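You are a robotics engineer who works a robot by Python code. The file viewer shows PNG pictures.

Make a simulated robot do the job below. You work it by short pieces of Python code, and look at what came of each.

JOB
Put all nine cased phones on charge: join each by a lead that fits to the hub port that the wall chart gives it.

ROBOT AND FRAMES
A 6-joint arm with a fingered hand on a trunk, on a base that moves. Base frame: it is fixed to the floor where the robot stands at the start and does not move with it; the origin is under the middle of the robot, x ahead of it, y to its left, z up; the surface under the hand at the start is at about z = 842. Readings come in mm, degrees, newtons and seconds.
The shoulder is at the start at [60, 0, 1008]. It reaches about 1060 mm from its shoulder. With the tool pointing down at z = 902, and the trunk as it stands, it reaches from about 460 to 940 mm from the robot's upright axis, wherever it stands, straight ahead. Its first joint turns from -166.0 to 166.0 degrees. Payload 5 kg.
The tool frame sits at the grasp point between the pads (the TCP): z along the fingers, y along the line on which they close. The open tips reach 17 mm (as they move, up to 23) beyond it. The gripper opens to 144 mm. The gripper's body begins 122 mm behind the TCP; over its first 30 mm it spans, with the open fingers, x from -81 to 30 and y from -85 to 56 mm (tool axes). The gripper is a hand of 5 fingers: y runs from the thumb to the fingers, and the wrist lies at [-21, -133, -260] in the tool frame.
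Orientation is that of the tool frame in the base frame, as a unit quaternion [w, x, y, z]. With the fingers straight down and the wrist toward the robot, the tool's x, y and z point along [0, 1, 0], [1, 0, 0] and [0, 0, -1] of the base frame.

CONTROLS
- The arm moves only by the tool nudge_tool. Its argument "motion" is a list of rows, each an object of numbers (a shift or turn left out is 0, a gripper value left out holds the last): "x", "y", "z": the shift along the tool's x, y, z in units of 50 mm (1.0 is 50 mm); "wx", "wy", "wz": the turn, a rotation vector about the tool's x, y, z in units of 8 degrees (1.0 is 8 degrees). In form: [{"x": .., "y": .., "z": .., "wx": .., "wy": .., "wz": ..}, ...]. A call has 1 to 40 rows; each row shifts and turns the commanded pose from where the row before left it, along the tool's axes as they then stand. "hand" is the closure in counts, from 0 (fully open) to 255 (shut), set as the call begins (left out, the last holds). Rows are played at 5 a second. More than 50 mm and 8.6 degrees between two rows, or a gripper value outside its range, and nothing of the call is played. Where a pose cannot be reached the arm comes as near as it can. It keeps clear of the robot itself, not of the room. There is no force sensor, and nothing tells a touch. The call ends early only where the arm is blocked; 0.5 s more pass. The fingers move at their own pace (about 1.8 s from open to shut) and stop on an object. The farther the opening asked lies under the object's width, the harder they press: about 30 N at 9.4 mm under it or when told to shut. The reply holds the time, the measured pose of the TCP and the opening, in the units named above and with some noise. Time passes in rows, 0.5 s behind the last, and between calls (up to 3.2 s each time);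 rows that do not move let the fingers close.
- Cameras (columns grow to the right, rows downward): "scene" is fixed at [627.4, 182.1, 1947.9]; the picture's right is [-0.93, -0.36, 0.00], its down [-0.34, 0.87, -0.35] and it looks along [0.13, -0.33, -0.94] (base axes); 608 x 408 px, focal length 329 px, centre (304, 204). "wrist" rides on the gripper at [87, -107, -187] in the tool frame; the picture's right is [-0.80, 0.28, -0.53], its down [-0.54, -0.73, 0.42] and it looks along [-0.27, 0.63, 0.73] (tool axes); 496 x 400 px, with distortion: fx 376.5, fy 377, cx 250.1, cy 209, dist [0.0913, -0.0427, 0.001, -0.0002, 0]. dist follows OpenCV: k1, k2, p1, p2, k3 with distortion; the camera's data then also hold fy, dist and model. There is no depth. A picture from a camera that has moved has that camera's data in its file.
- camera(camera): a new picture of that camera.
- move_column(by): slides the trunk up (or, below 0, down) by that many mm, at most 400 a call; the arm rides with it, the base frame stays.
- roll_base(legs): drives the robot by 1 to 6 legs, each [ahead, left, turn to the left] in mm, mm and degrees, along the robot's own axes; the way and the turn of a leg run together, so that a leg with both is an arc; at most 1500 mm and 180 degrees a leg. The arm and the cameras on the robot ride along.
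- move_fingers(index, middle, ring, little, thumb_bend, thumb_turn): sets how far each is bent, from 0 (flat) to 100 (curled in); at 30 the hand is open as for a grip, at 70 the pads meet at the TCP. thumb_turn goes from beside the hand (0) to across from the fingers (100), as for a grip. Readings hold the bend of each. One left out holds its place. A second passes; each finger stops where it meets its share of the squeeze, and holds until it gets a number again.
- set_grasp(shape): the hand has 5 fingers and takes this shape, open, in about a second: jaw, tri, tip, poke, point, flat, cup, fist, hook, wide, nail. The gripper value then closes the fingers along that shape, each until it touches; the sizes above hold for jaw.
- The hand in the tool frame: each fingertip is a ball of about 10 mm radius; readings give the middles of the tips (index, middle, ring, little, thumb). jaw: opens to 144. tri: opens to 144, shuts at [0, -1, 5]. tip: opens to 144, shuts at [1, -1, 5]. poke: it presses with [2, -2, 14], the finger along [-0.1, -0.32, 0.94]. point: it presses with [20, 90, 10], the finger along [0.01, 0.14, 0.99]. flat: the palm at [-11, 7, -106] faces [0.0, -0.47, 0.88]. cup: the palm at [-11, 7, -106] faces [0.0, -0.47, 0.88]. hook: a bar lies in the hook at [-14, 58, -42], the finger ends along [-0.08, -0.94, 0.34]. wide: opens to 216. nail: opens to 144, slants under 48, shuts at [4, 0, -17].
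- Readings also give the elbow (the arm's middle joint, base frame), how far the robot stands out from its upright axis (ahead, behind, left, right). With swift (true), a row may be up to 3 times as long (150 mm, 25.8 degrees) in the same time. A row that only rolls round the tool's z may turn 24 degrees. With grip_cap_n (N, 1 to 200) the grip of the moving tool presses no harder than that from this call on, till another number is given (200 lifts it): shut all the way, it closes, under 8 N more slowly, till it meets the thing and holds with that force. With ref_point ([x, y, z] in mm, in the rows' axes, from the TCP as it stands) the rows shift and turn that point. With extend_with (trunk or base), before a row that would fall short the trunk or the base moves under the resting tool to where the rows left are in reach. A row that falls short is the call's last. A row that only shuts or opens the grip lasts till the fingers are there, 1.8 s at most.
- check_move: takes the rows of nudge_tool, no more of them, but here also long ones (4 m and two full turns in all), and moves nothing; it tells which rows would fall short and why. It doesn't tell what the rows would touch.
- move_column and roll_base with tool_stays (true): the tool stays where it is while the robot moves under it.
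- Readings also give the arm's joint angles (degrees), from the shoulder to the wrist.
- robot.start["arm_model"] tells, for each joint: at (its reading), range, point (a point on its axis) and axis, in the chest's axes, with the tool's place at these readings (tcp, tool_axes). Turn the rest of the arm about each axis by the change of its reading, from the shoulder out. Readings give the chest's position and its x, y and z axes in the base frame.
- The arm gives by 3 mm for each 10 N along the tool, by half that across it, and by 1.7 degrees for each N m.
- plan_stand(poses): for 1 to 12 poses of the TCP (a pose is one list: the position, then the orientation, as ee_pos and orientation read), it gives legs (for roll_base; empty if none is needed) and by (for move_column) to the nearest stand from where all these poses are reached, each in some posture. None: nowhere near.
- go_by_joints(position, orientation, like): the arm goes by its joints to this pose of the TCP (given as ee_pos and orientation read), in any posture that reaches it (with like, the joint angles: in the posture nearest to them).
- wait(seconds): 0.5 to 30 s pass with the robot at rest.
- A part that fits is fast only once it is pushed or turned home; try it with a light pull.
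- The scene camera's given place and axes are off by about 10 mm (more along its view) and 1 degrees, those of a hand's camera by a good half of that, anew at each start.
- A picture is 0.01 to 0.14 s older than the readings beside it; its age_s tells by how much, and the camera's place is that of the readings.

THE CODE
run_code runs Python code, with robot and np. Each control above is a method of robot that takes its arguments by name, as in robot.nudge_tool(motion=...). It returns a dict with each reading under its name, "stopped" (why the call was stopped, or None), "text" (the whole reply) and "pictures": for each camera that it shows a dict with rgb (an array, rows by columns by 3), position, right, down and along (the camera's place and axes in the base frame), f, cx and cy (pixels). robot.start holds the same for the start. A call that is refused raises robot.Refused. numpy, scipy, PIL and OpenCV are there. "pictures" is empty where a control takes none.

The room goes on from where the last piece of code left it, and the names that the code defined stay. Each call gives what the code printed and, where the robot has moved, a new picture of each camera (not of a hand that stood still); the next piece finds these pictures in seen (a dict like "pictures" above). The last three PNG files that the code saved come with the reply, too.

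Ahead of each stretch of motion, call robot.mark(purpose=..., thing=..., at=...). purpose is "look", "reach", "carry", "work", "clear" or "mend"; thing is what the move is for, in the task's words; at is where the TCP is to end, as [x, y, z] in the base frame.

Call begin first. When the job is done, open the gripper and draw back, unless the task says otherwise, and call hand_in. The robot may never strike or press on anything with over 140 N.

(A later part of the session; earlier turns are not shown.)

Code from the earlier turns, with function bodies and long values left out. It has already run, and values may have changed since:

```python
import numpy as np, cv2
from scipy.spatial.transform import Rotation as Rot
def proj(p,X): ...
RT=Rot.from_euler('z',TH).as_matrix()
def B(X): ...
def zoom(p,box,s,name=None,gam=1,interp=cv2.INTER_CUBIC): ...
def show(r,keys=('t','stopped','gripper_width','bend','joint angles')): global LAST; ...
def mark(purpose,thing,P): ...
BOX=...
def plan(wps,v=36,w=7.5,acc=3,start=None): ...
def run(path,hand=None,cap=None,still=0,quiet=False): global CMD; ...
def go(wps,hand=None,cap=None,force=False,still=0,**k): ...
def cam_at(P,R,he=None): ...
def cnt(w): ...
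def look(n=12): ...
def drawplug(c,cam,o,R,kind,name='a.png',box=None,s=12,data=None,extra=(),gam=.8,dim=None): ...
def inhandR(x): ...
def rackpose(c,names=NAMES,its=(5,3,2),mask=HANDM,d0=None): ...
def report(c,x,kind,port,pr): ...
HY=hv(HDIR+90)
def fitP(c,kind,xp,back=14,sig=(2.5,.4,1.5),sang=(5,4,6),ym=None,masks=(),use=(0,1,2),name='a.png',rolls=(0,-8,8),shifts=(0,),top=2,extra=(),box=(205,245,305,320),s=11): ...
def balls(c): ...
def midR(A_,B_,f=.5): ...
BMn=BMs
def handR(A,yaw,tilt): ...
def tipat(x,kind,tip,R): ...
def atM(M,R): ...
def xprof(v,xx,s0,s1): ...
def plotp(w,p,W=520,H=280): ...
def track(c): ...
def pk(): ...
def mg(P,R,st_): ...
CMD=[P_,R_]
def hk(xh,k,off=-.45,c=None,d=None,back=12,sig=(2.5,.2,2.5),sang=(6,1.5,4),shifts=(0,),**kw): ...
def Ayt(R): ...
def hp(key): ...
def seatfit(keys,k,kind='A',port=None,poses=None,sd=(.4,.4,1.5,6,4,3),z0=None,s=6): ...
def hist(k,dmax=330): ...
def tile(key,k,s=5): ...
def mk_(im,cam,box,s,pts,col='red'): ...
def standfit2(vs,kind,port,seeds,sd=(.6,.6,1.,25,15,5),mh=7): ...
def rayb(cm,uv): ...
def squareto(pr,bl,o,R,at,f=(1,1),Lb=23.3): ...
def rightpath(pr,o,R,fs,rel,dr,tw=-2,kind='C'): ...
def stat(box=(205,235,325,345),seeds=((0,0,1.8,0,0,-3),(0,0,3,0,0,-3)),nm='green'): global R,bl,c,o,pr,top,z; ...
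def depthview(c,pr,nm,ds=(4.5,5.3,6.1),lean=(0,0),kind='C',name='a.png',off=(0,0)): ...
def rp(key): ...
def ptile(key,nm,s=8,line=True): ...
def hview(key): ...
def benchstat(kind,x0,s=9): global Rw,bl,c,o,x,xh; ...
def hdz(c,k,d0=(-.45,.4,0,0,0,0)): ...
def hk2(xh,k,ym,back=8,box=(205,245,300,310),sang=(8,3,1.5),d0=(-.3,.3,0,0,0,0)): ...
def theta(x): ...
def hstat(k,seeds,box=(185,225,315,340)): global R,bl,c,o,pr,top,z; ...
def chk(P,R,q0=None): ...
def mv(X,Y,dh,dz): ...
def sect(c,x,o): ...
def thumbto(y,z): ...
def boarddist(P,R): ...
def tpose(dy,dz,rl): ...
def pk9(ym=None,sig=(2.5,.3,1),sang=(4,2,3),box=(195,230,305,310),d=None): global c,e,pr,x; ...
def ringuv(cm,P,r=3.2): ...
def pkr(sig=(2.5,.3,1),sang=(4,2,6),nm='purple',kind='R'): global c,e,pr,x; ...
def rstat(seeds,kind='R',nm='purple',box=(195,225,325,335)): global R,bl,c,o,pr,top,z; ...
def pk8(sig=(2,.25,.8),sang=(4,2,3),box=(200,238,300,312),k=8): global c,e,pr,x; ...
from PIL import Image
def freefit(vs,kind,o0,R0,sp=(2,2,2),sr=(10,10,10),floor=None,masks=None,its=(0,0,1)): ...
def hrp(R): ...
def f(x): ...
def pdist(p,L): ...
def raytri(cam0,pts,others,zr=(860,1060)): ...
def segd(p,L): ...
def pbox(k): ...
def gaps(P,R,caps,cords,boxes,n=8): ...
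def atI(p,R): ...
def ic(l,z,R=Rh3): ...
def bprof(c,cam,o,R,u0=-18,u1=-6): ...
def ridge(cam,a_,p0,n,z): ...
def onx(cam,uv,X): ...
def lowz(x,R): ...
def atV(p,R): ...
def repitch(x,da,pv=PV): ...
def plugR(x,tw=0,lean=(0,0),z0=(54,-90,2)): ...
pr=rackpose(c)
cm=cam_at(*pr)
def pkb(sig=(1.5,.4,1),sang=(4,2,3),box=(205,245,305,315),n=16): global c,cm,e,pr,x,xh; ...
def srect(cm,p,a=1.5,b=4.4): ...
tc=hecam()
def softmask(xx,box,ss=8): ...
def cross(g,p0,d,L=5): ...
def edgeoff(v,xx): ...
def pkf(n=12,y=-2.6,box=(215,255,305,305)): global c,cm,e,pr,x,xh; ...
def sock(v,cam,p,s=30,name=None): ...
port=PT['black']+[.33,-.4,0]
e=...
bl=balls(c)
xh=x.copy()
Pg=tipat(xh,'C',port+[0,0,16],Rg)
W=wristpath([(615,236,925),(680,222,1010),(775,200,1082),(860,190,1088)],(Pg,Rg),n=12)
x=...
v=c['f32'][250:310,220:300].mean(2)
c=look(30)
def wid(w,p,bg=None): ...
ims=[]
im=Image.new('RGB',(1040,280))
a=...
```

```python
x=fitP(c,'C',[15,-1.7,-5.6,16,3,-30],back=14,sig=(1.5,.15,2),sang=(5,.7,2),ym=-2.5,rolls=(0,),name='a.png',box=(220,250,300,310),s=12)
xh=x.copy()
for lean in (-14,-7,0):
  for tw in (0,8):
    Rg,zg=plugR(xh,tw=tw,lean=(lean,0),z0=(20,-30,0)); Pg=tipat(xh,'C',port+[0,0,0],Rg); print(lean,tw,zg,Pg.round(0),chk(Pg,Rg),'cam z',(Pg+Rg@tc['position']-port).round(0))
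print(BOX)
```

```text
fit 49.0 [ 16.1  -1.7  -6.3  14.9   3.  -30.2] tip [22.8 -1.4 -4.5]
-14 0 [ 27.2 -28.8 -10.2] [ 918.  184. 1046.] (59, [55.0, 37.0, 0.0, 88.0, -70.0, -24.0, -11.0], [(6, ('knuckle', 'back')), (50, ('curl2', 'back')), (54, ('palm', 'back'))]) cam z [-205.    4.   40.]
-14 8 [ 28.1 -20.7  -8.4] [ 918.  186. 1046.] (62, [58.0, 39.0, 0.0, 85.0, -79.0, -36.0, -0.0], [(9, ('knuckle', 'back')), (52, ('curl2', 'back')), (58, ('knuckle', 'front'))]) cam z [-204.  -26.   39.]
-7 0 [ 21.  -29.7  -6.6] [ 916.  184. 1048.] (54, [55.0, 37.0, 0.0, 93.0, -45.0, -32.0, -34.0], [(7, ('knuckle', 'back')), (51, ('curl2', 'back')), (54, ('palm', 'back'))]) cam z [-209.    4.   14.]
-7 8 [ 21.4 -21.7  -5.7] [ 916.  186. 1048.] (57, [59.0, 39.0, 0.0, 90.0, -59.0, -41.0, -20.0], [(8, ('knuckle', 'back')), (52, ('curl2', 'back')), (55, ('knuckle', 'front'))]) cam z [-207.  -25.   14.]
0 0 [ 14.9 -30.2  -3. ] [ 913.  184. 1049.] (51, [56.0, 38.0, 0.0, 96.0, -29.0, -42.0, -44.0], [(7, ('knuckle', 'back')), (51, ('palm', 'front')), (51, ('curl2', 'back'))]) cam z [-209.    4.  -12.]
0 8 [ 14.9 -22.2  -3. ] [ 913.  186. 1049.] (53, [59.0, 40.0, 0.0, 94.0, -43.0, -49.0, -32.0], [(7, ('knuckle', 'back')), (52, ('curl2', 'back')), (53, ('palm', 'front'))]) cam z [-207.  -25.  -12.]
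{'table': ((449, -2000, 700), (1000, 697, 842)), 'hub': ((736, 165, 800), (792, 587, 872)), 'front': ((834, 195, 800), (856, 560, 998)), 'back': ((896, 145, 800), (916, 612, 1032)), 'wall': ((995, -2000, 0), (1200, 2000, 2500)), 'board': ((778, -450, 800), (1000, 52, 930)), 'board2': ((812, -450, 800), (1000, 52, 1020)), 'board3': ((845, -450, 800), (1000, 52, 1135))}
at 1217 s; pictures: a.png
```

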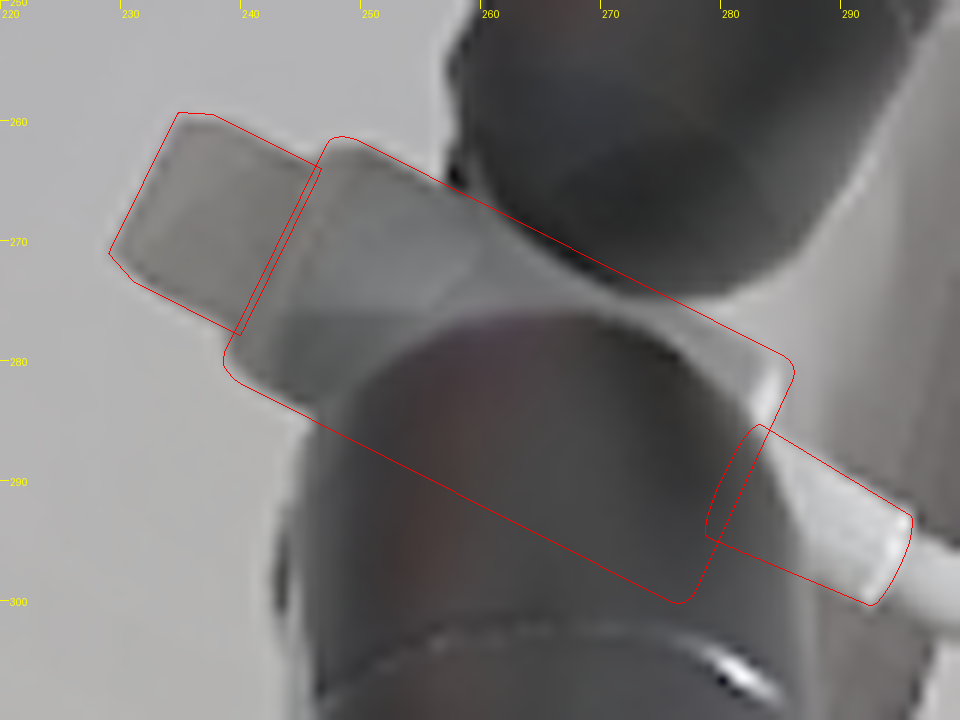

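```python
xh=np.array([15.6,-1.0,-5.0,16.8,4,-30.])
Rg,zg=plugR(xh,tw=0,lean=(-14,0),z0=(20,-30,0)); Pg=tipat(xh,'C',port+[0,0,4.5],Rg); print(zg)
Rm=midR(CMD[1],Rg,.6)
mark('carry','USB-C plug of the lead to the black phone',Pg)
r=go([(tipat(xh,'C',port+[-1,0,13],Rm),Rm),(Pg+[1,.5,-.5],Rg)],v=10,w=5,still=1)
def pkc(n=20,sig=(1.5,.3,1.5),sang=(4,1,2),box=(215,250,305,310)):
    global c,x,pr,e,xh,cm
    c=look(n); pr=rackpose(c); cm=cam_at(*pr)
    m=[proj(cm,B(np.array([port+np.array([a*6,b*8,z]) for a in(-1,1) for b in(-1,1) for z in(-12,.4)])))]
    x=fitP(c,'C',xh,back=14,sig=sig,sang=sang,rolls=(0,),masks=m,name='a.png',extra=[srect(cm,port)],box=box,s=11)
    e=report(c,x,'C',port,pr); print('balls',balls(c).round(1).tolist(),LAST['gripper_width'])
    zoom(c,(214,248,254,288),22,'b.png',gam=.5)
pkc(sang=(4,1,8))
```

```text
[ 29.1 -28.4 -11.1]
  sim: rows 9 err 0.0 jump 7 margin 61 q5 23..72 clear 10 ('knuckle', 'back') q [ 55.  37.   0.  86. -81. -23.  -1.]
TCP [ 916.9  184.  1051.1] t=1219.1 stopped=None gripper_width=4.0 bend=[74.0, 100.0, 100.0, 100.0, 53.0, 100.0] joint angles=[54.9, 36.4, 0.0, 86.4, -81.2, -23.2, -0.5]
   meas-cmd [-0.9 -0.8  1.2] [ 0.14 -0.01  0.12]
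W571 pose-cmd [-0.7 -0.8  1.1] [ 0.04 -0.04  0.13] fk-cmd [-0.7 -1.1  3.3]
  rack pose [ 0.63  0.62 -0.1   0.02 -0.05  0.07] +- [0.11 0.05 0.07] [('green', 44, 0.16), ('purple', 112, 0.12), ('black', 104, 0.09), ('pink', 7, 0.42), ('orange', 123, 0.37)]
   fit 44.1 [ 15.5  -0.9  -5.7  15.2   4.1 -29.8] tip [22.1 -0.4 -3.9]
tip-port [0.38 0.81 5.49] lean [-15.1   0.9] twist -0.4 pose-cmd [-0.1 -0.2  1. ]
balls [[4.5, 10.6, -15.6], [4.7, -14.5, -18.2]] 4.0
at 1219 s; pictures: scene, wrist, a.png, b.png
```

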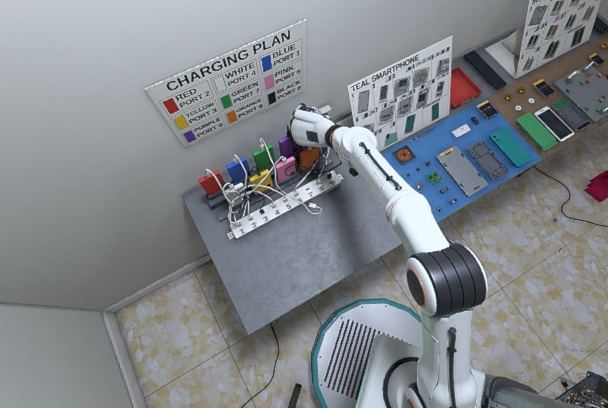

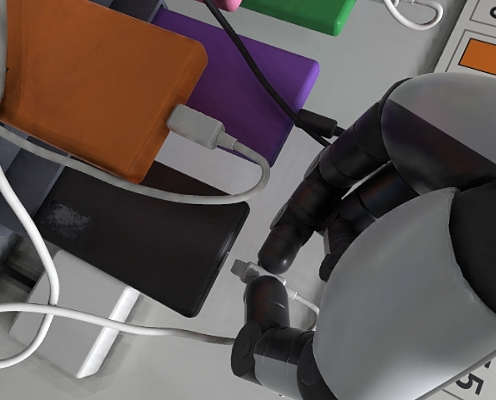

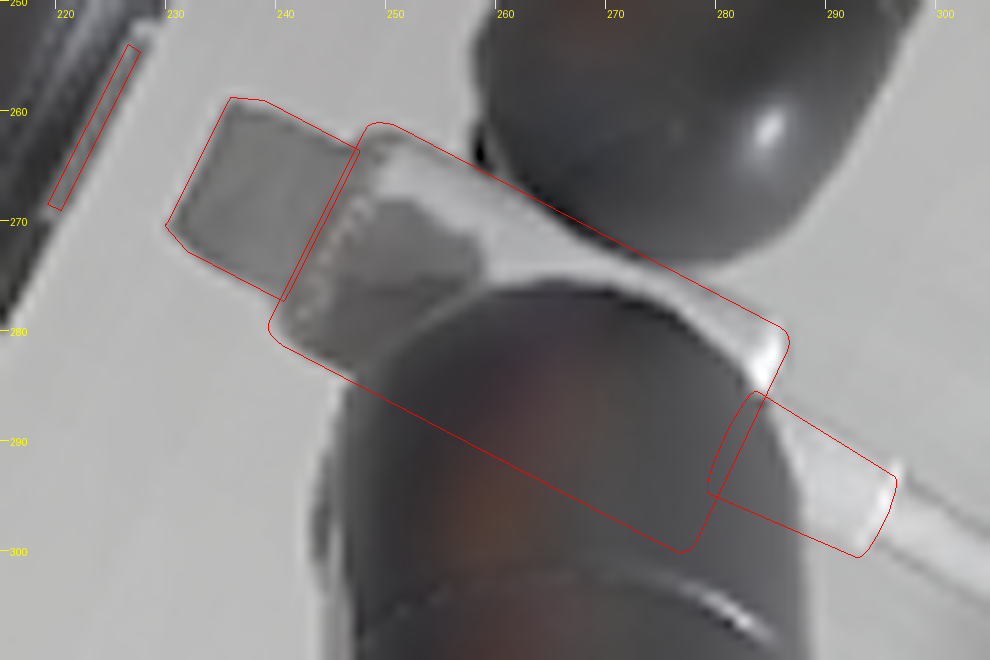

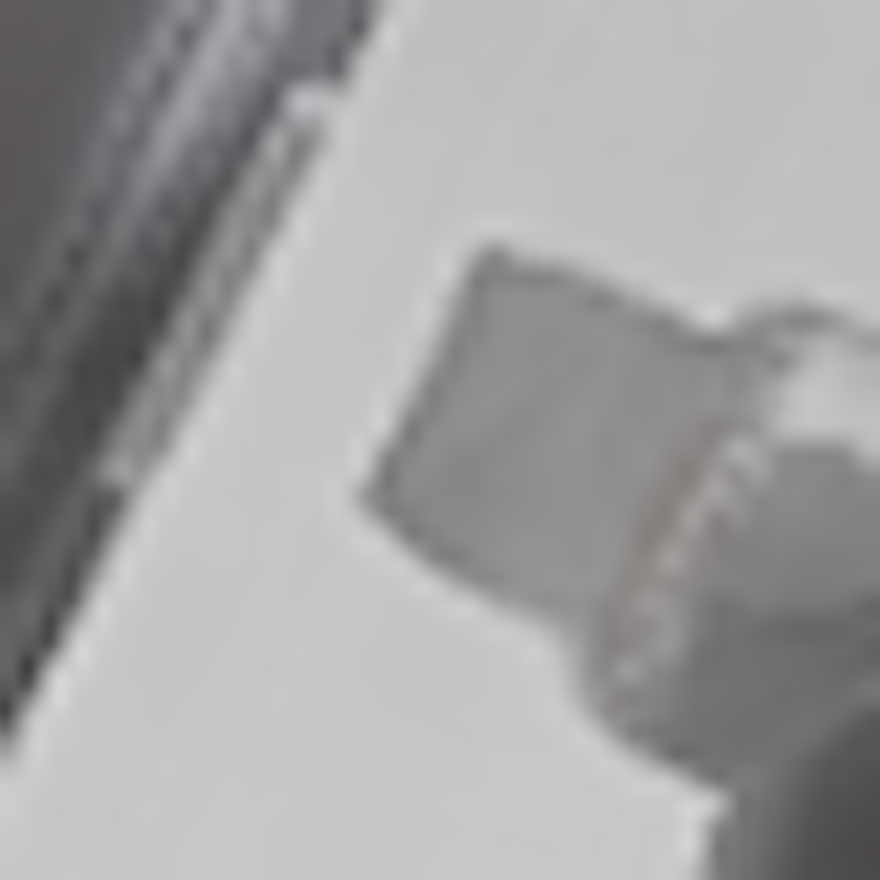

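```python
xh=x.copy(); port=port+[0,.3,0]
mark('work','USB-C plug into the black phone',CMD[0]+[0,0,-6])
r=go([(CMD[0]+[-.4,-.5,-6.3],CMD[1])],v=3,still=1)
pkc()
```

```text
sim: rows 5 err 0.0 jump 1 margin 61 q5 23..23 clear 4 ('knuckle', 'back') q [ 55.  37.   0.  86. -79. -23.  -2.]
TCP [ 916.4  183.  1045.5] t=1220.4 stopped=None gripper_width=4.6 bend=[74.0, 100.0, 100.0, 100.0, 53.0, 100.0] joint angles=[55.0, 36.8, 0.0, 86.6, -79.7, -23.4, -2.1]
   meas-cmd [-0.9 -1.3  1.9] [ 0.14 -0.01  0.12]
W572 pose-cmd [-0.9 -1.1  1.6] [ 0.1  -0.05  0.18] fk-cmd [-0.8 -1.3  4. ]
  rack pose [ 0.79  0.25  0.57 -0.03 -0.07  0.07] +- [0.11 0.05 0.07] [('green', 44, 0.19), ('purple', 110, 0.12), ('black', 102, 0.09), ('pink', 9, 0.44), ('orange', 125, 0.38)]
   fit 34.4 [ 15.6  -0.8  -6.   14.5   4.2 -29.7] tip [22.2 -0.3 -4.2]
tip-port [-0.31 -0.31  0.34] lean [-15.7   1.3] twist -0.5 pose-cmd [-0.1 -0.8  2.2]
balls [[4.5, 10.6, -15.6], [5.5, -14.5, -18.1]] 4.6
at 1220 s; pictures: scene, wrist, a.png, b.png
```

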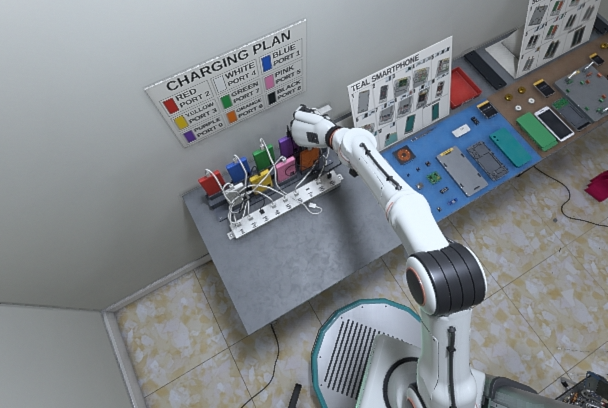

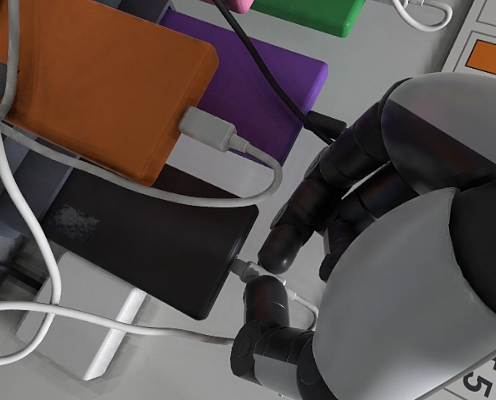

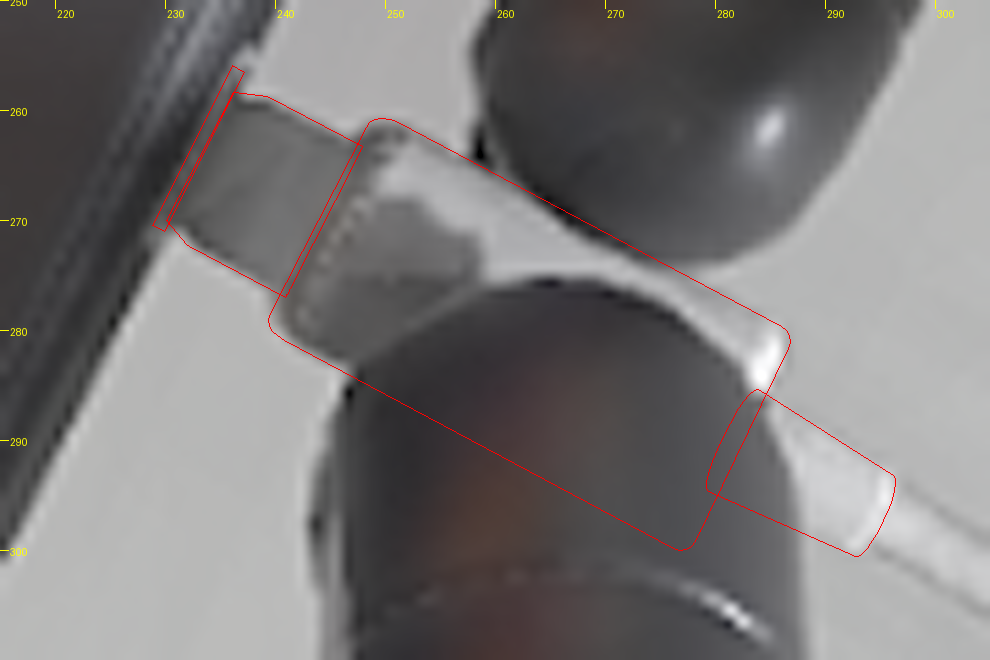

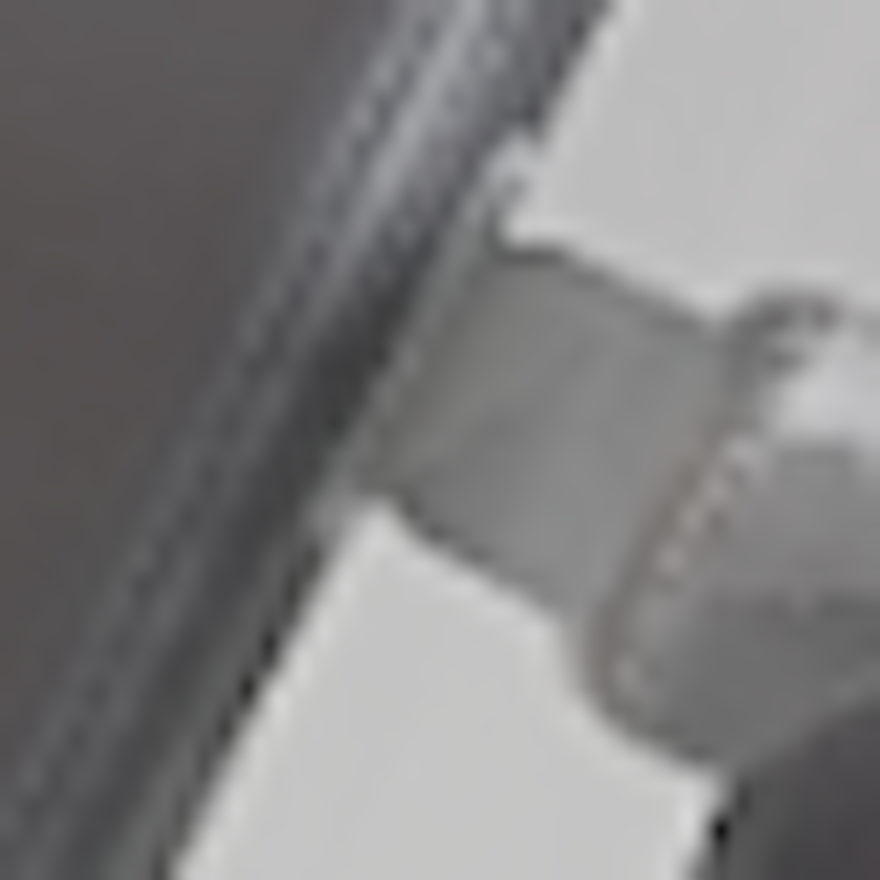

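```python
xh=x.copy()
r=go([(CMD[0]+[-.3,.4,-1.7],CMD[1])],v=3,still=1)
pkc()
```

```text
sim: rows 2 err 0.0 jump 1 margin 61 q5 23..23 clear 2 ('knuckle', 'back') q [ 55.  37.   0.  86. -79. -23.  -3.]
TCP [ 917.3  183.8 1044. ] t=1221.5 stopped=None gripper_width=3.8 bend=[74.0, 100.0, 100.0, 100.0, 53.0, 100.0] joint angles=[54.9, 36.9, 0.0, 86.6, -79.5, -23.3, -2.3]
   meas-cmd [ 0.3 -0.9  2.1] [ 0.14 -0.01  0.12]
W573 pose-cmd [-0.3 -1.   2.4] [ 0.13 -0.03  0.18] fk-cmd [-0.2 -0.7  4.4]
  rack pose [ 0.5   0.41  0.34 -0.06 -0.05  0.08] +- [0.11 0.05 0.07] [('green', 45, 0.15), ('purple', 111, 0.1), ('black', 104, 0.12), ('pink', 11, 0.58), ('orange', 127, 0.35)]
   fit 34.4 [ 15.2  -0.8  -5.2  17.6   4.1 -29.3] tip [21.8 -0.3 -3.1]
tip-port [ 0.85 -0.31 -0.9 ] lean [-13.2  -0.3] twist -0.3 pose-cmd [ 0.2 -0.6  2.8]
balls [[4.6, 10.1, -15.6], [5.4, -15.0, -18.8]] 3.8
at 1222 s; pictures: scene, wrist, a.png, b.png
```

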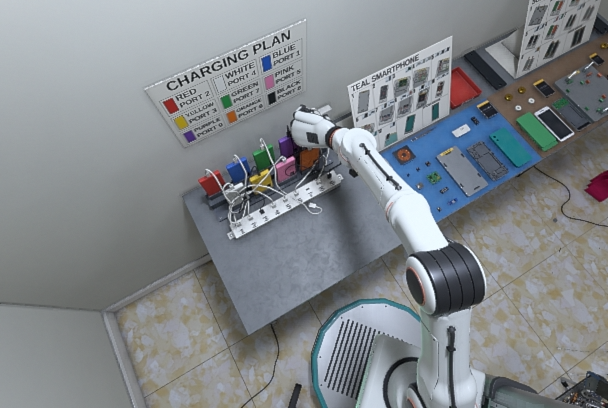

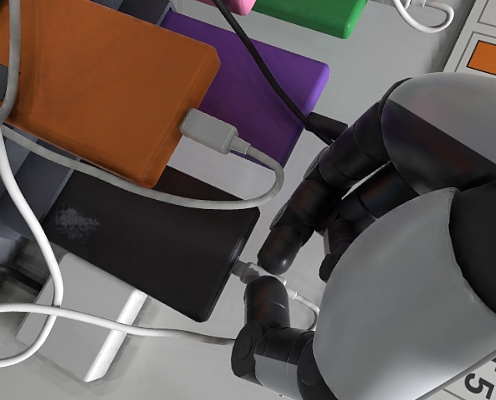

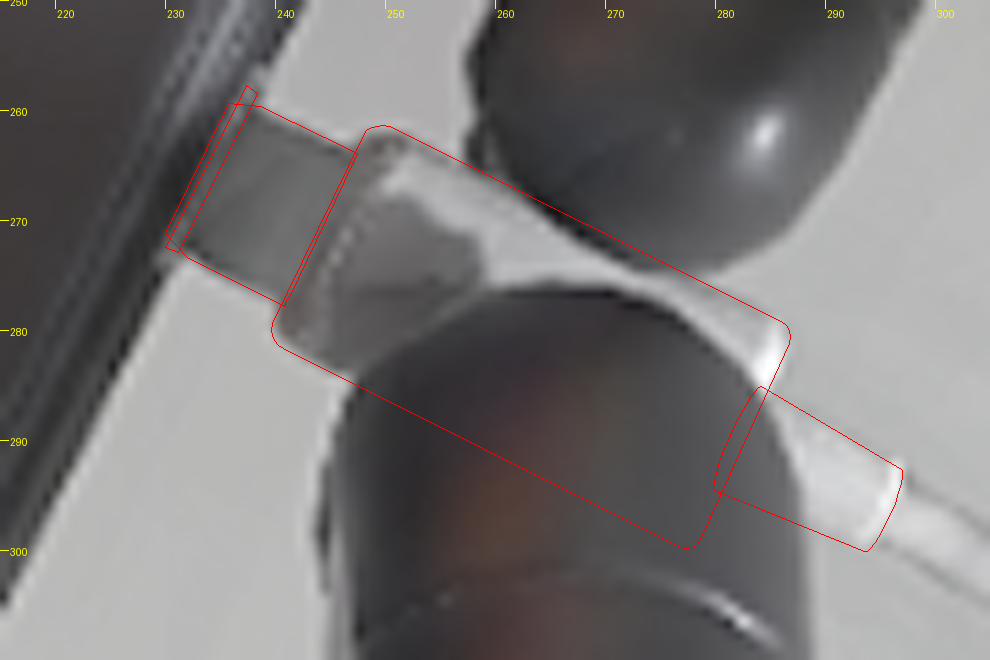

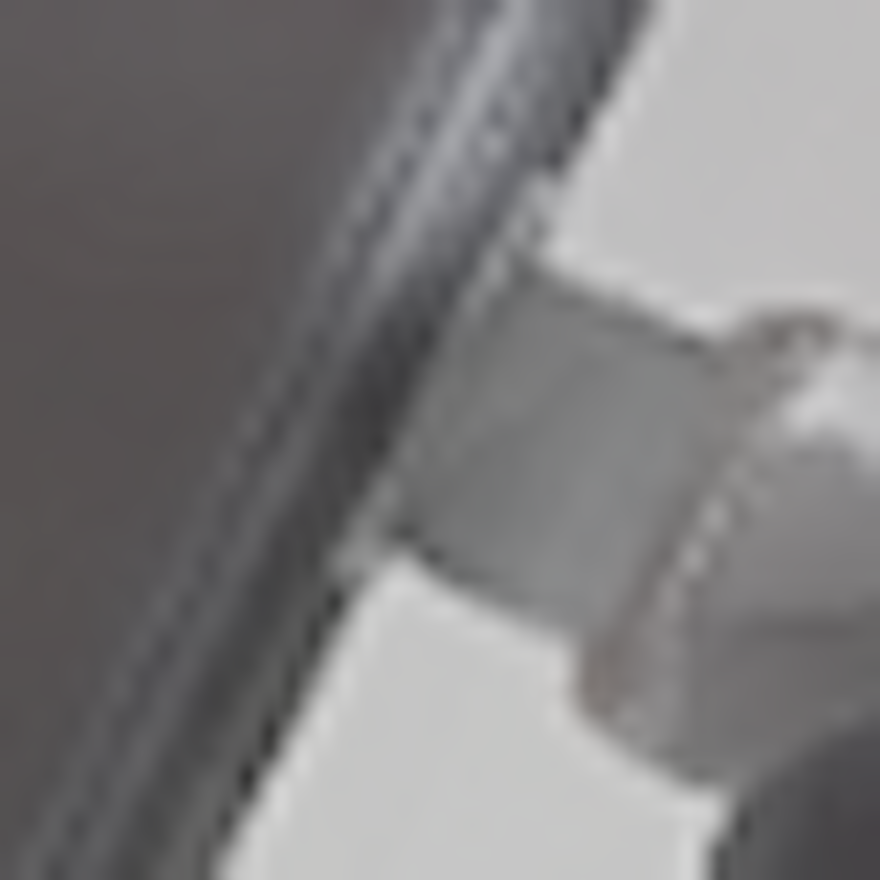

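```python
tip=x[:3]+inhandR(x)[:,0]*6.9; los=(tip-tc['position']); los/=np.linalg.norm(los)
xh=x.copy(); xh[:3]-=los*.9
Rg,zg=plugR(xh,tw=0,lean=(-4,0),z0=(20,-30,0)); print(zg)
lag=np.array([0,-.6,2.8]); wp=[]
for f,z in((.3,-1.5),(.65,-2.1),(1,-2.8)):
    R=midR(CMD[1],Rg,f); wp.append((tipat(xh,'C',port+[0,0,z],R)-lag,R))
r=go(wp,v=3,w=2,still=1,force=True)
pkc()
```

```text
[ 21.1 -29.   -6.1]
  sim: rows 7 err 0.0 jump 8 margin 54 q5 23..33 clear 1 ('knuckle', 'back') q [ 56.  38.   0.  93. -44. -33. -33.]
TCP [ 913.   184.4 1046.4] t=1223.5 stopped=None gripper_width=2.8 bend=[74.0, 100.0, 100.0, 100.0, 53.0, 100.0] joint angles=[55.9, 36.9, 0.0, 93.2, -45.2, -33.2, -32.5]
   meas-cmd [-1.4 -0.5  4.6] [ 0.13 -0.03 -0.1 ]
W574 pose-cmd [-0.9 -1.   4.7] [ 0.08 -0.09 -0.08] fk-cmd [-0.2 -1.   4.9]
  rack pose [ 1.01  0.55 -0.8   0.11  0.04 -0.  ] +- [0.11 0.05 0.07] [('green', 39, 0.3), ('purple', 108, 0.12), ('black', 102, 0.15), ('pink', 7, 0.46), ('orange', 133, 0.3)]
   fit 36.6 [ 15.5  -1.2  -5.9  17.    4.4 -29.6] tip [22.1 -0.6 -3.9]
tip-port [ 0.1   0.33 -1.7 ] lean [-4.3  0.8] twist 0.2 pose-cmd [ 0.1 -0.5  3.9]
balls [[4.6, 9.9, -15.6], [4.9, -15.0, -18.8]] 2.8
at 1223 s; pictures: scene, wrist, a.png, b.png
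```

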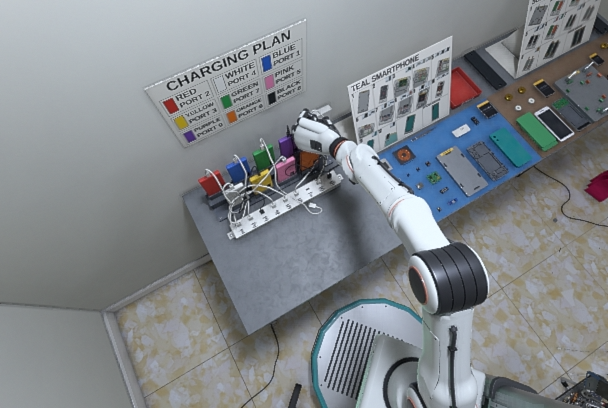

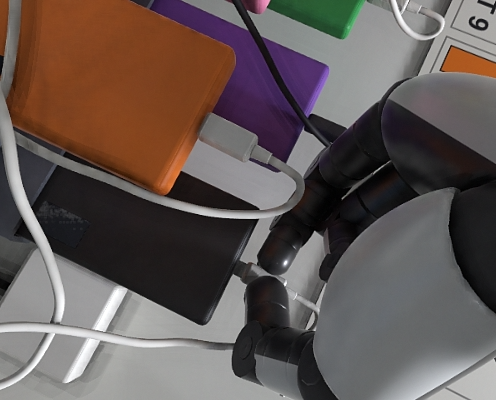

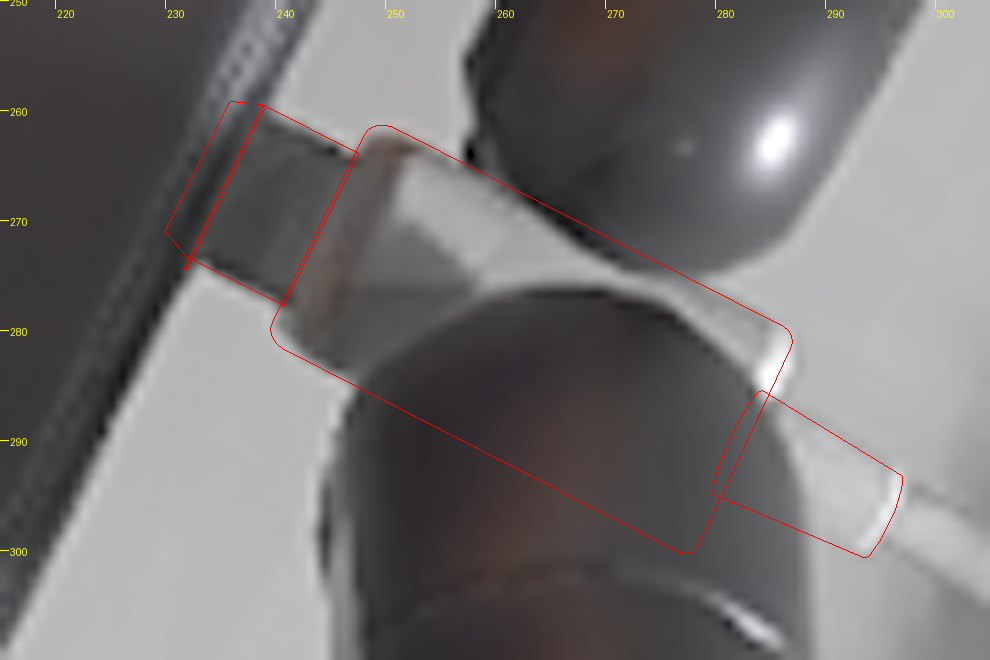

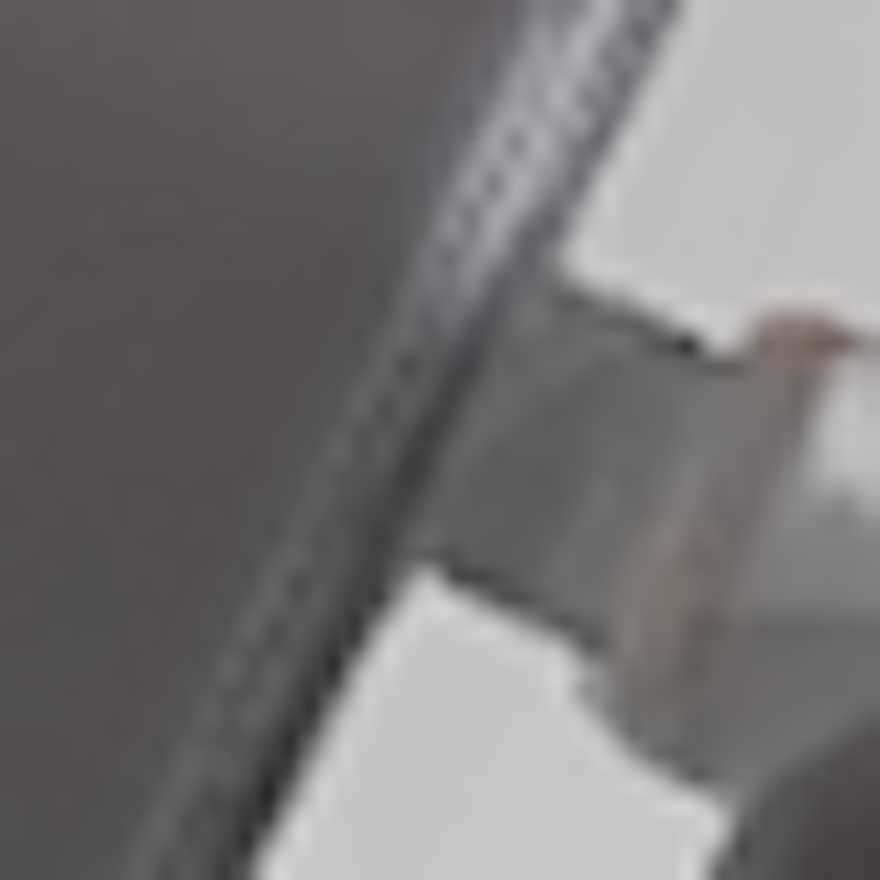

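```python
xh=x.copy()
Rg,zg=plugR(xh,tw=0,lean=(0,0),z0=(20,-30,0)); print(zg)
lag=np.array([0.1,-.5,3.9]); wp=[]
for f,z in((.7,-2.8),(1,-4),(1,-5.2)):
    R=midR(CMD[1],Rg,f); wp.append((tipat(xh,'C',port+[0,0,z],R)-lag,R))
r=go(wp,v=2,w=2,still=1,force=True)
pkc()
```

```text
[ 17.  -29.6  -4.4]
  sim: rows 5 err 0.0 jump 5 margin 52 q5 34..40 clear -3 ('knuckle', 'back') q [ 56.  38.   0.  95. -33. -40. -42.]
TCP [ 911.8  183.8 1045. ] t=1224.8 stopped=None gripper_width=3.0 bend=[74.0, 100.0, 100.0, 100.0, 54.0, 100.0] joint angles=[56.0, 37.6, 0.0, 95.6, -34.3, -39.2, -41.0]
   meas-cmd [-1.  -1.1  5.9] [0.11 0.12 0.02]
W575 pose-cmd [-0.8 -1.2  5.6] [0.15 0.05 0.05] fk-cmd [ 0.1 -0.9  6.6]
  rack pose [ 1.02  0.6   0.03  0.03  0.01 -0.07] +- [0.1  0.05 0.06] [('green', 37, 0.26), ('purple', 107, 0.17), ('black', 101, 0.09), ('pink', 8, 0.4), ('orange', 137, 0.2)]
   fit 38.7 [ 15.   -1.1  -6.1  17.1   4.4 -29.5] tip [21.5 -0.6 -4.1]
tip-port [ 0.11  0.1  -2.9 ] lean [0.  0.1] twist -0.1 pose-cmd [ 0.2 -0.6  5.6]
balls [[4.7, 9.6, -15.6], [5.0, -14.9, -18.8]] 3.0
at 1225 s; pictures: scene, wrist, a.png, b.png
```

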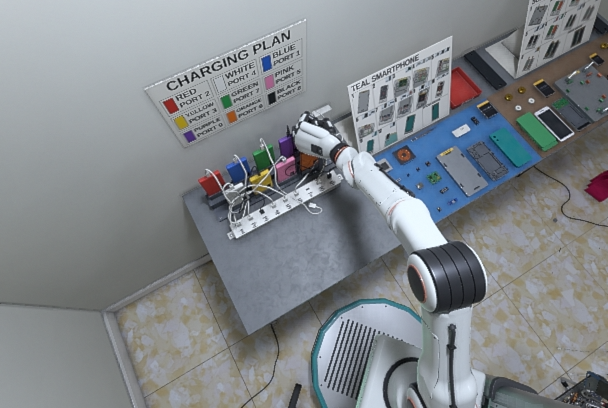

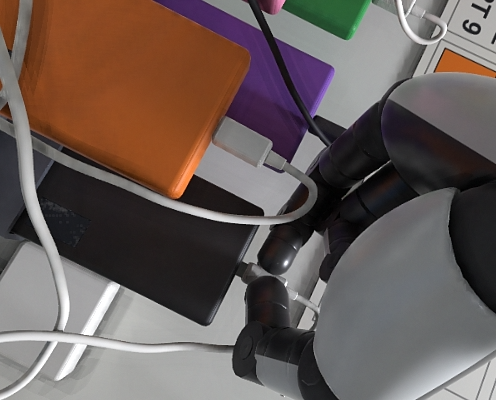

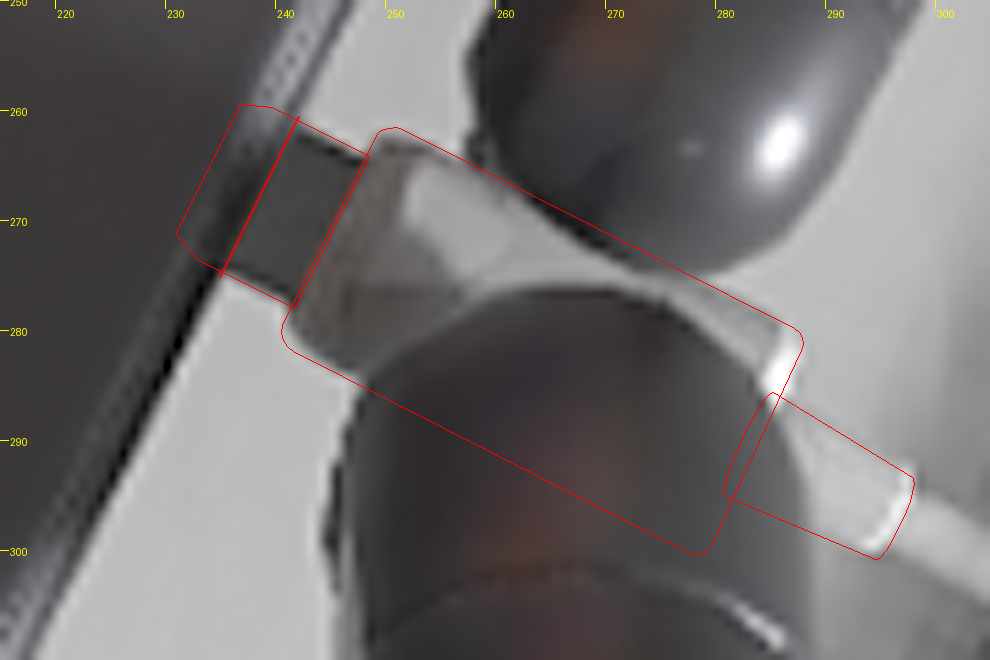

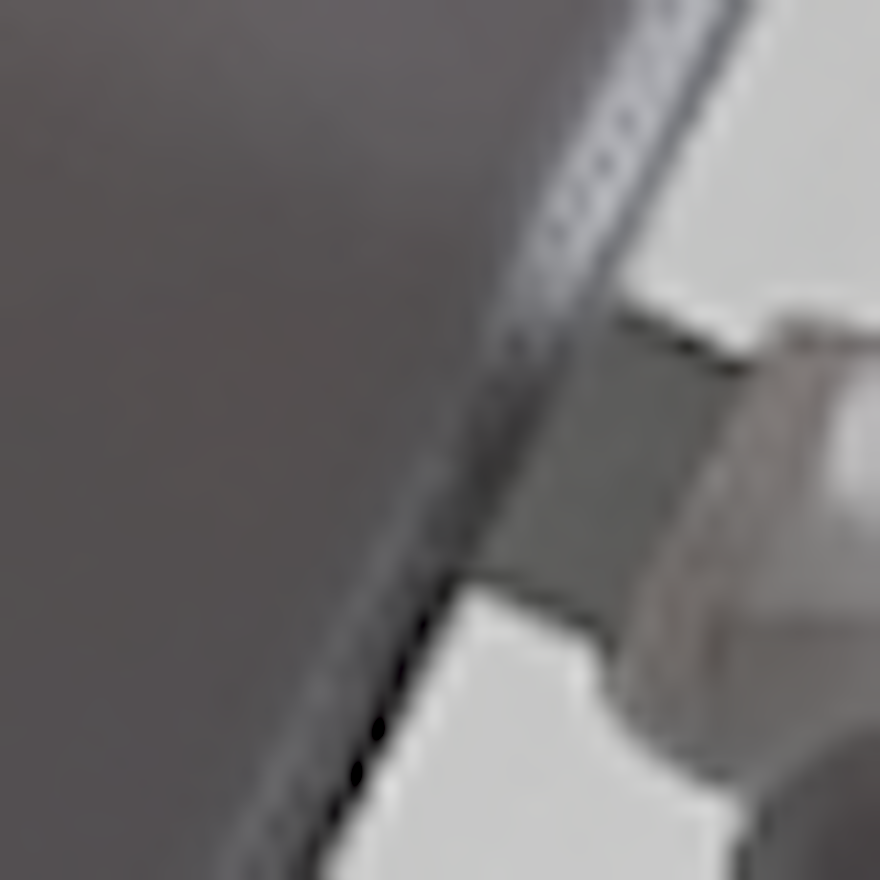

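```python
xh=x.copy(); P0,R0=CMD[0].copy(),CMD[1].copy()
def rockpath(P0,R0,piv,dz,amps):
    out=[]; n=len(amps)
    for i,(ax_,ay_) in enumerate(amps):
        Q=Rot.from_rotvec(np.radians([ax_,ay_,0])).as_matrix(); out.append((piv+Q@(P0-piv)+[0,0,-dz*(i+1)/n],Q@R0))
    return out
piv=port+[0,0,-2-5.6]
r=run(rockpath(P0,R0,piv,3.2,[(1.5,0),(2,0),(0,0),(-2,0),(-1.5,0),(0,0)]),still=1)
pkc()
```

```text
TCP [ 911.   184.5 1042.5] t=1226.2 stopped=None gripper_width=3.0 bend=[74.0, 100.0, 100.0, 100.0, 53.0, 100.0] joint angles=[56.0, 37.7, 0.0, 95.8, -33.7, -39.8, -41.4]
   meas-cmd [-1.9 -0.3  6.6] [-0.01 -0.07  0.26]
W576 pose-cmd [-0.7 -0.7  6.6] [ 0.07 -0.06  0.22] fk-cmd [-0.2 -0.1  9. ]
  rack pose [ 0.25  0.61  0.48  0.08 -0.03 -0.08] +- [0.1  0.05 0.06] [('green', 38, 0.29), ('purple', 106, 0.16), ('black', 85, 0.11), ('pink', 10, 0.81), ('orange', 140, 0.24)]
   fit 37.3 [ 13.5  -1.1  -5.9  18.4   4.1 -29.9] tip [20.  -0.6 -3.7]
tip-port [ 0.26  0.23 -3.34] lean [ 1.1 -0.8] twist 0.5 pose-cmd [-0.4 -0.1  7. ]
balls [[4.5, 10.0, -15.6], [4.1, -14.5, -18.3]] 3.0
at 1226 s; pictures: scene, wrist, a.png, b.png
```

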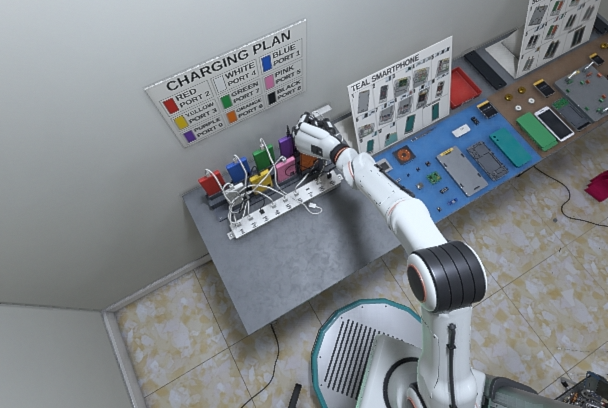

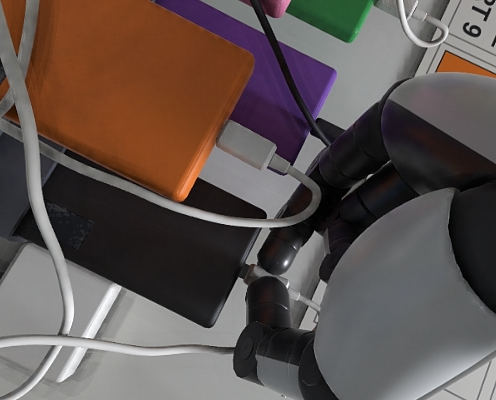

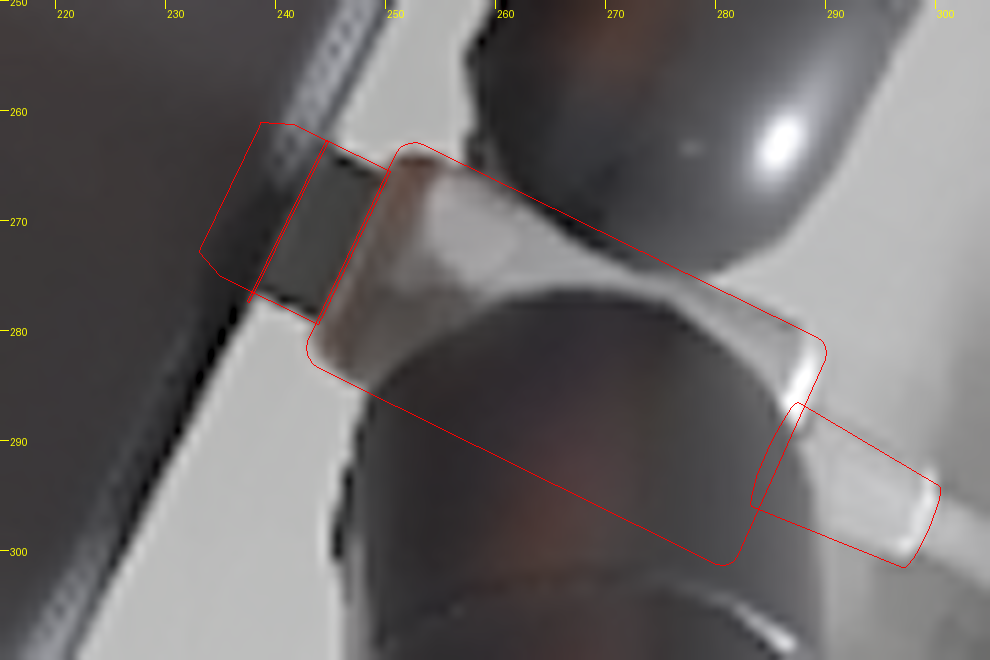

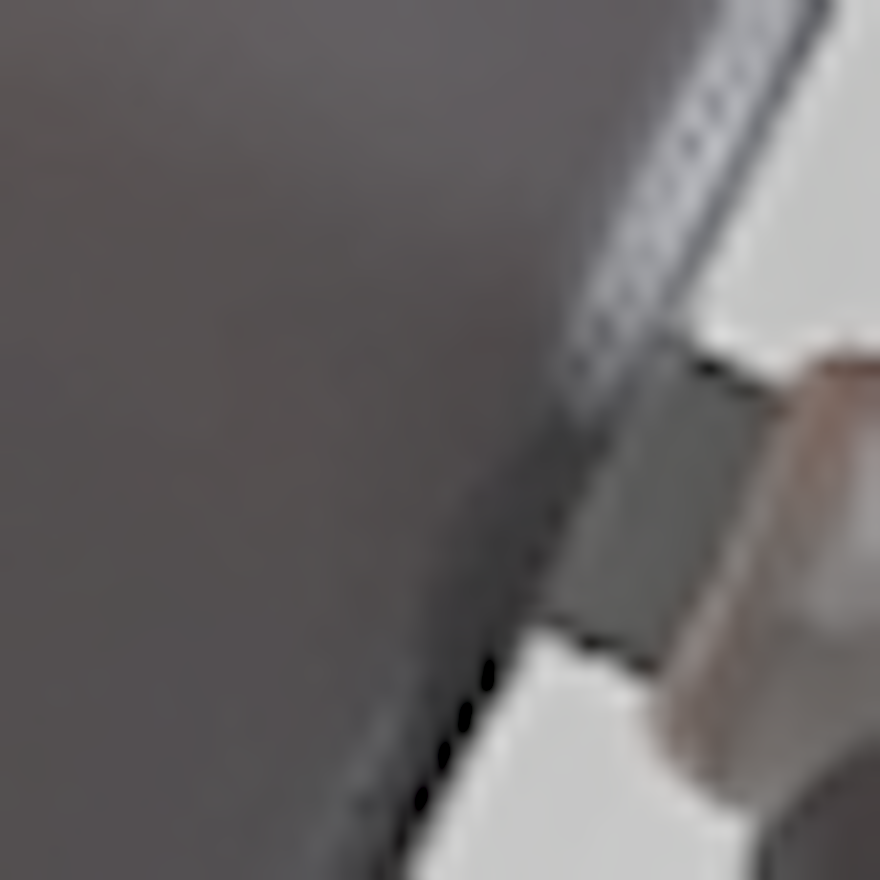

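```python
xh=x.copy()
M0=pr[0]+pr[1]@BMn; print('mid now',(M0-port).round(1),Ayt(CMD[1]))
R1=handR(40,-24,-1); R0=CMD[1].copy()
mark('work','USB-C plug into the black phone (grip its shoulder)',atM(port+[-1.5,0,33],R1)[0])
r=run([(CMD[0]+[0,0,3],R0),(CMD[0]+[0,0,5],R0)],cap=7,quiet=True)
r=run([],hand=cnt(15),still=3,quiet=True)
off=np.array([0.3,.3,0])
wp=[atM(port+off+[-7.5,2.2,22],midR(R0,R1,.3)),atM(port+off+[-4.5,1,29],midR(R0,R1,.7)),atM(port+off+[-1.5,.3,33.5],R1)]
r=go(wp,v=6,w=5,still=1,force=True)
def stC(box=(205,235,325,335),seeds=((0,0,3.6,0,0,0),),nm='black'):
    global c,pr,bl
    c=look(14); pr=rackpose(c); cm=cam_at(*pr); bl=balls(c)@pr[1].T+pr[0]-port
    print('balls',bl.round(1).tolist(),'mid',bl.mean(0).round(1),'lag',(pr[0]-CMD[0]).round(1),'w',LAST['gripper_width'])
    Rw=np.c_[[0,0,-1.],HY,np.cross([0,0,-1.],HY)]
    drawplug(c,cm,B(port+[0,0,seeds[0][2]]),RT@Rw,'C','a.png',box=box,s=9,gam=.65)
stC()
```

```text
mid now [-6.3  4.5 16.2] [ 17.  -29.6  -4.4]
TCP [ 911.   184.5 1043. ] t=1227.1 gripper_width=3.9
   meas-cmd [-1.9 -0.3  2.1] [0.05 0.03 0.14]
TCP [ 911.7  185.2 1043.3] t=1228.8 gripper_width=15.3
   meas-cmd [-1.1  0.4  2.4] [0.05 0.03 0.14]
  sim: rows 7 err 0.0 jump 17 margin 52 q5 34..40 clear 2 ('knuckle', 'back') q [ 59.  40.   0.  77. -96. -40.  33.]
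TCP [ 914.8  182.1 1055.4] t=1230.6 stopped=None gripper_width=15.4 bend=[73.0, 93.0, 95.0, 96.0, 51.0, 100.0] joint angles=[59.4, 39.6, 0.0, 77.4, -97.2, -40.0, 33.6]
   meas-cmd [-1.5 -1.1  1.7] [-0.28  0.01 -0.13]
W577 pose-cmd [-2.2 -0.8  2.1] [-0.24  0.07 -0.09] fk-cmd [-1.9 -1.2  4.4]
  rack pose [1.16 0.1  0.62 0.05 0.05 0.  ] +- [0.12 0.06 0.08] [('green', 45, 0.11), ('purple', 103, 0.1), ('black', 109, 0.13), ('pink', 42, 0.22), ('orange', 113, 0.23)]
balls [[6.5, 17.0, 34.8], [-10.4, -14.8, 37.2]] mid [-2.   1.1 36. ] lag [-1.  -0.7  2.7] w 15.4
at 1231 s; pictures: scene, wrist, a.png
```

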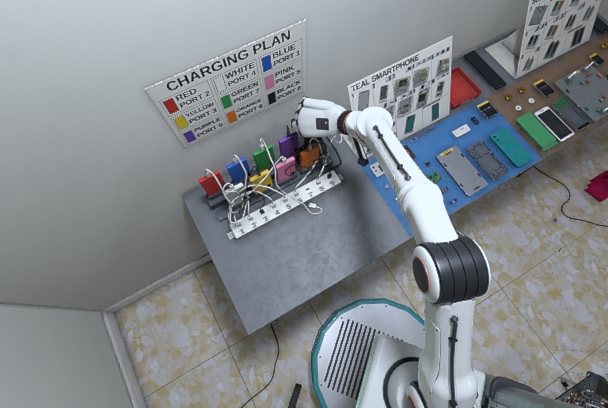

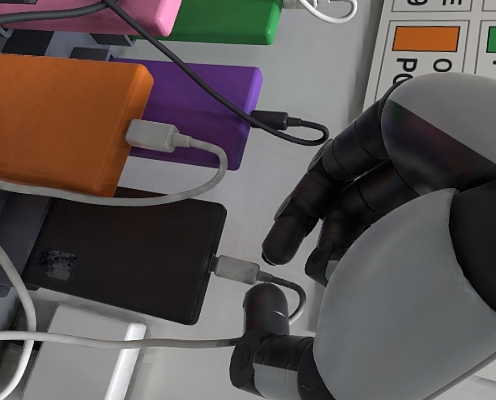

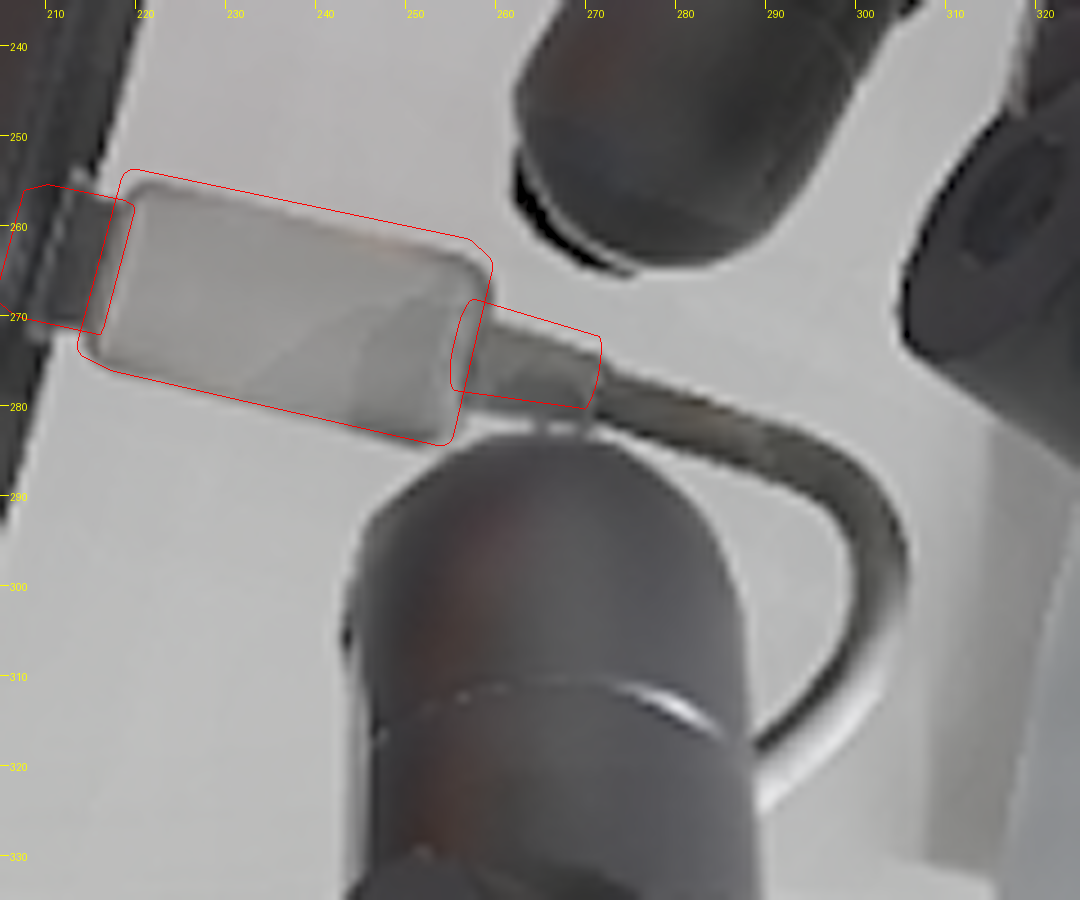

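```python
r=go([(CMD[0]+[1.4,-1.6,-3],CMD[1])],v=4,force=True)
r=run([],hand=255,cap=13,still=3)
stC()
```

```text
sim: rows 3 err 0.0 jump 1 margin 68 q5 40..40 clear 29 ('knuckle', 'back') q [ 59.  41.   0.  77. -96. -40.  33.]
TCP [ 917.1  181.7 1052.1] t=1231.8 stopped=None gripper_width=15.4 bend=[73.0, 93.0, 95.0, 96.0, 51.0, 100.0] joint angles=[59.5, 40.2, 0.0, 76.9, -96.8, -40.0, 33.1]
   meas-cmd [-0.6  0.2  1.4] [-0.3   0.11 -0.16]
TCP [ 917.   180.8 1053.7] t=1233.2 stopped=None gripper_width=6.2 bend=[74.0, 96.0, 98.0, 99.0, 53.0, 100.0] joint angles=[59.5, 40.2, 0.0, 76.8, -97.0, -40.0, 33.4]
   meas-cmd [-0.7 -0.8  3. ] [-0.3   0.11 -0.16]
W578 pose-cmd [-1.1 -1.   2.6] [-0.28  0.11 -0.12] fk-cmd [-0.8 -1.9  5.2]
  rack pose [0.72 0.11 0.56 0.08 0.02 0.  ] +- [0.13 0.06 0.09] [('green', 44, 0.11), ('purple', 104, 0.1), ('black', 106, 0.14), ('pink', 43, 0.2), ('orange', 113, 0.37)]
balls [[3.3, 9.5, 32.7], [-5.3, -12.9, 34.9]] mid [-1.  -1.7 33.8] lag [-0.4 -0.9  3.2] w 6.2
at 1233 s; pictures: scene, wrist, a.png
```

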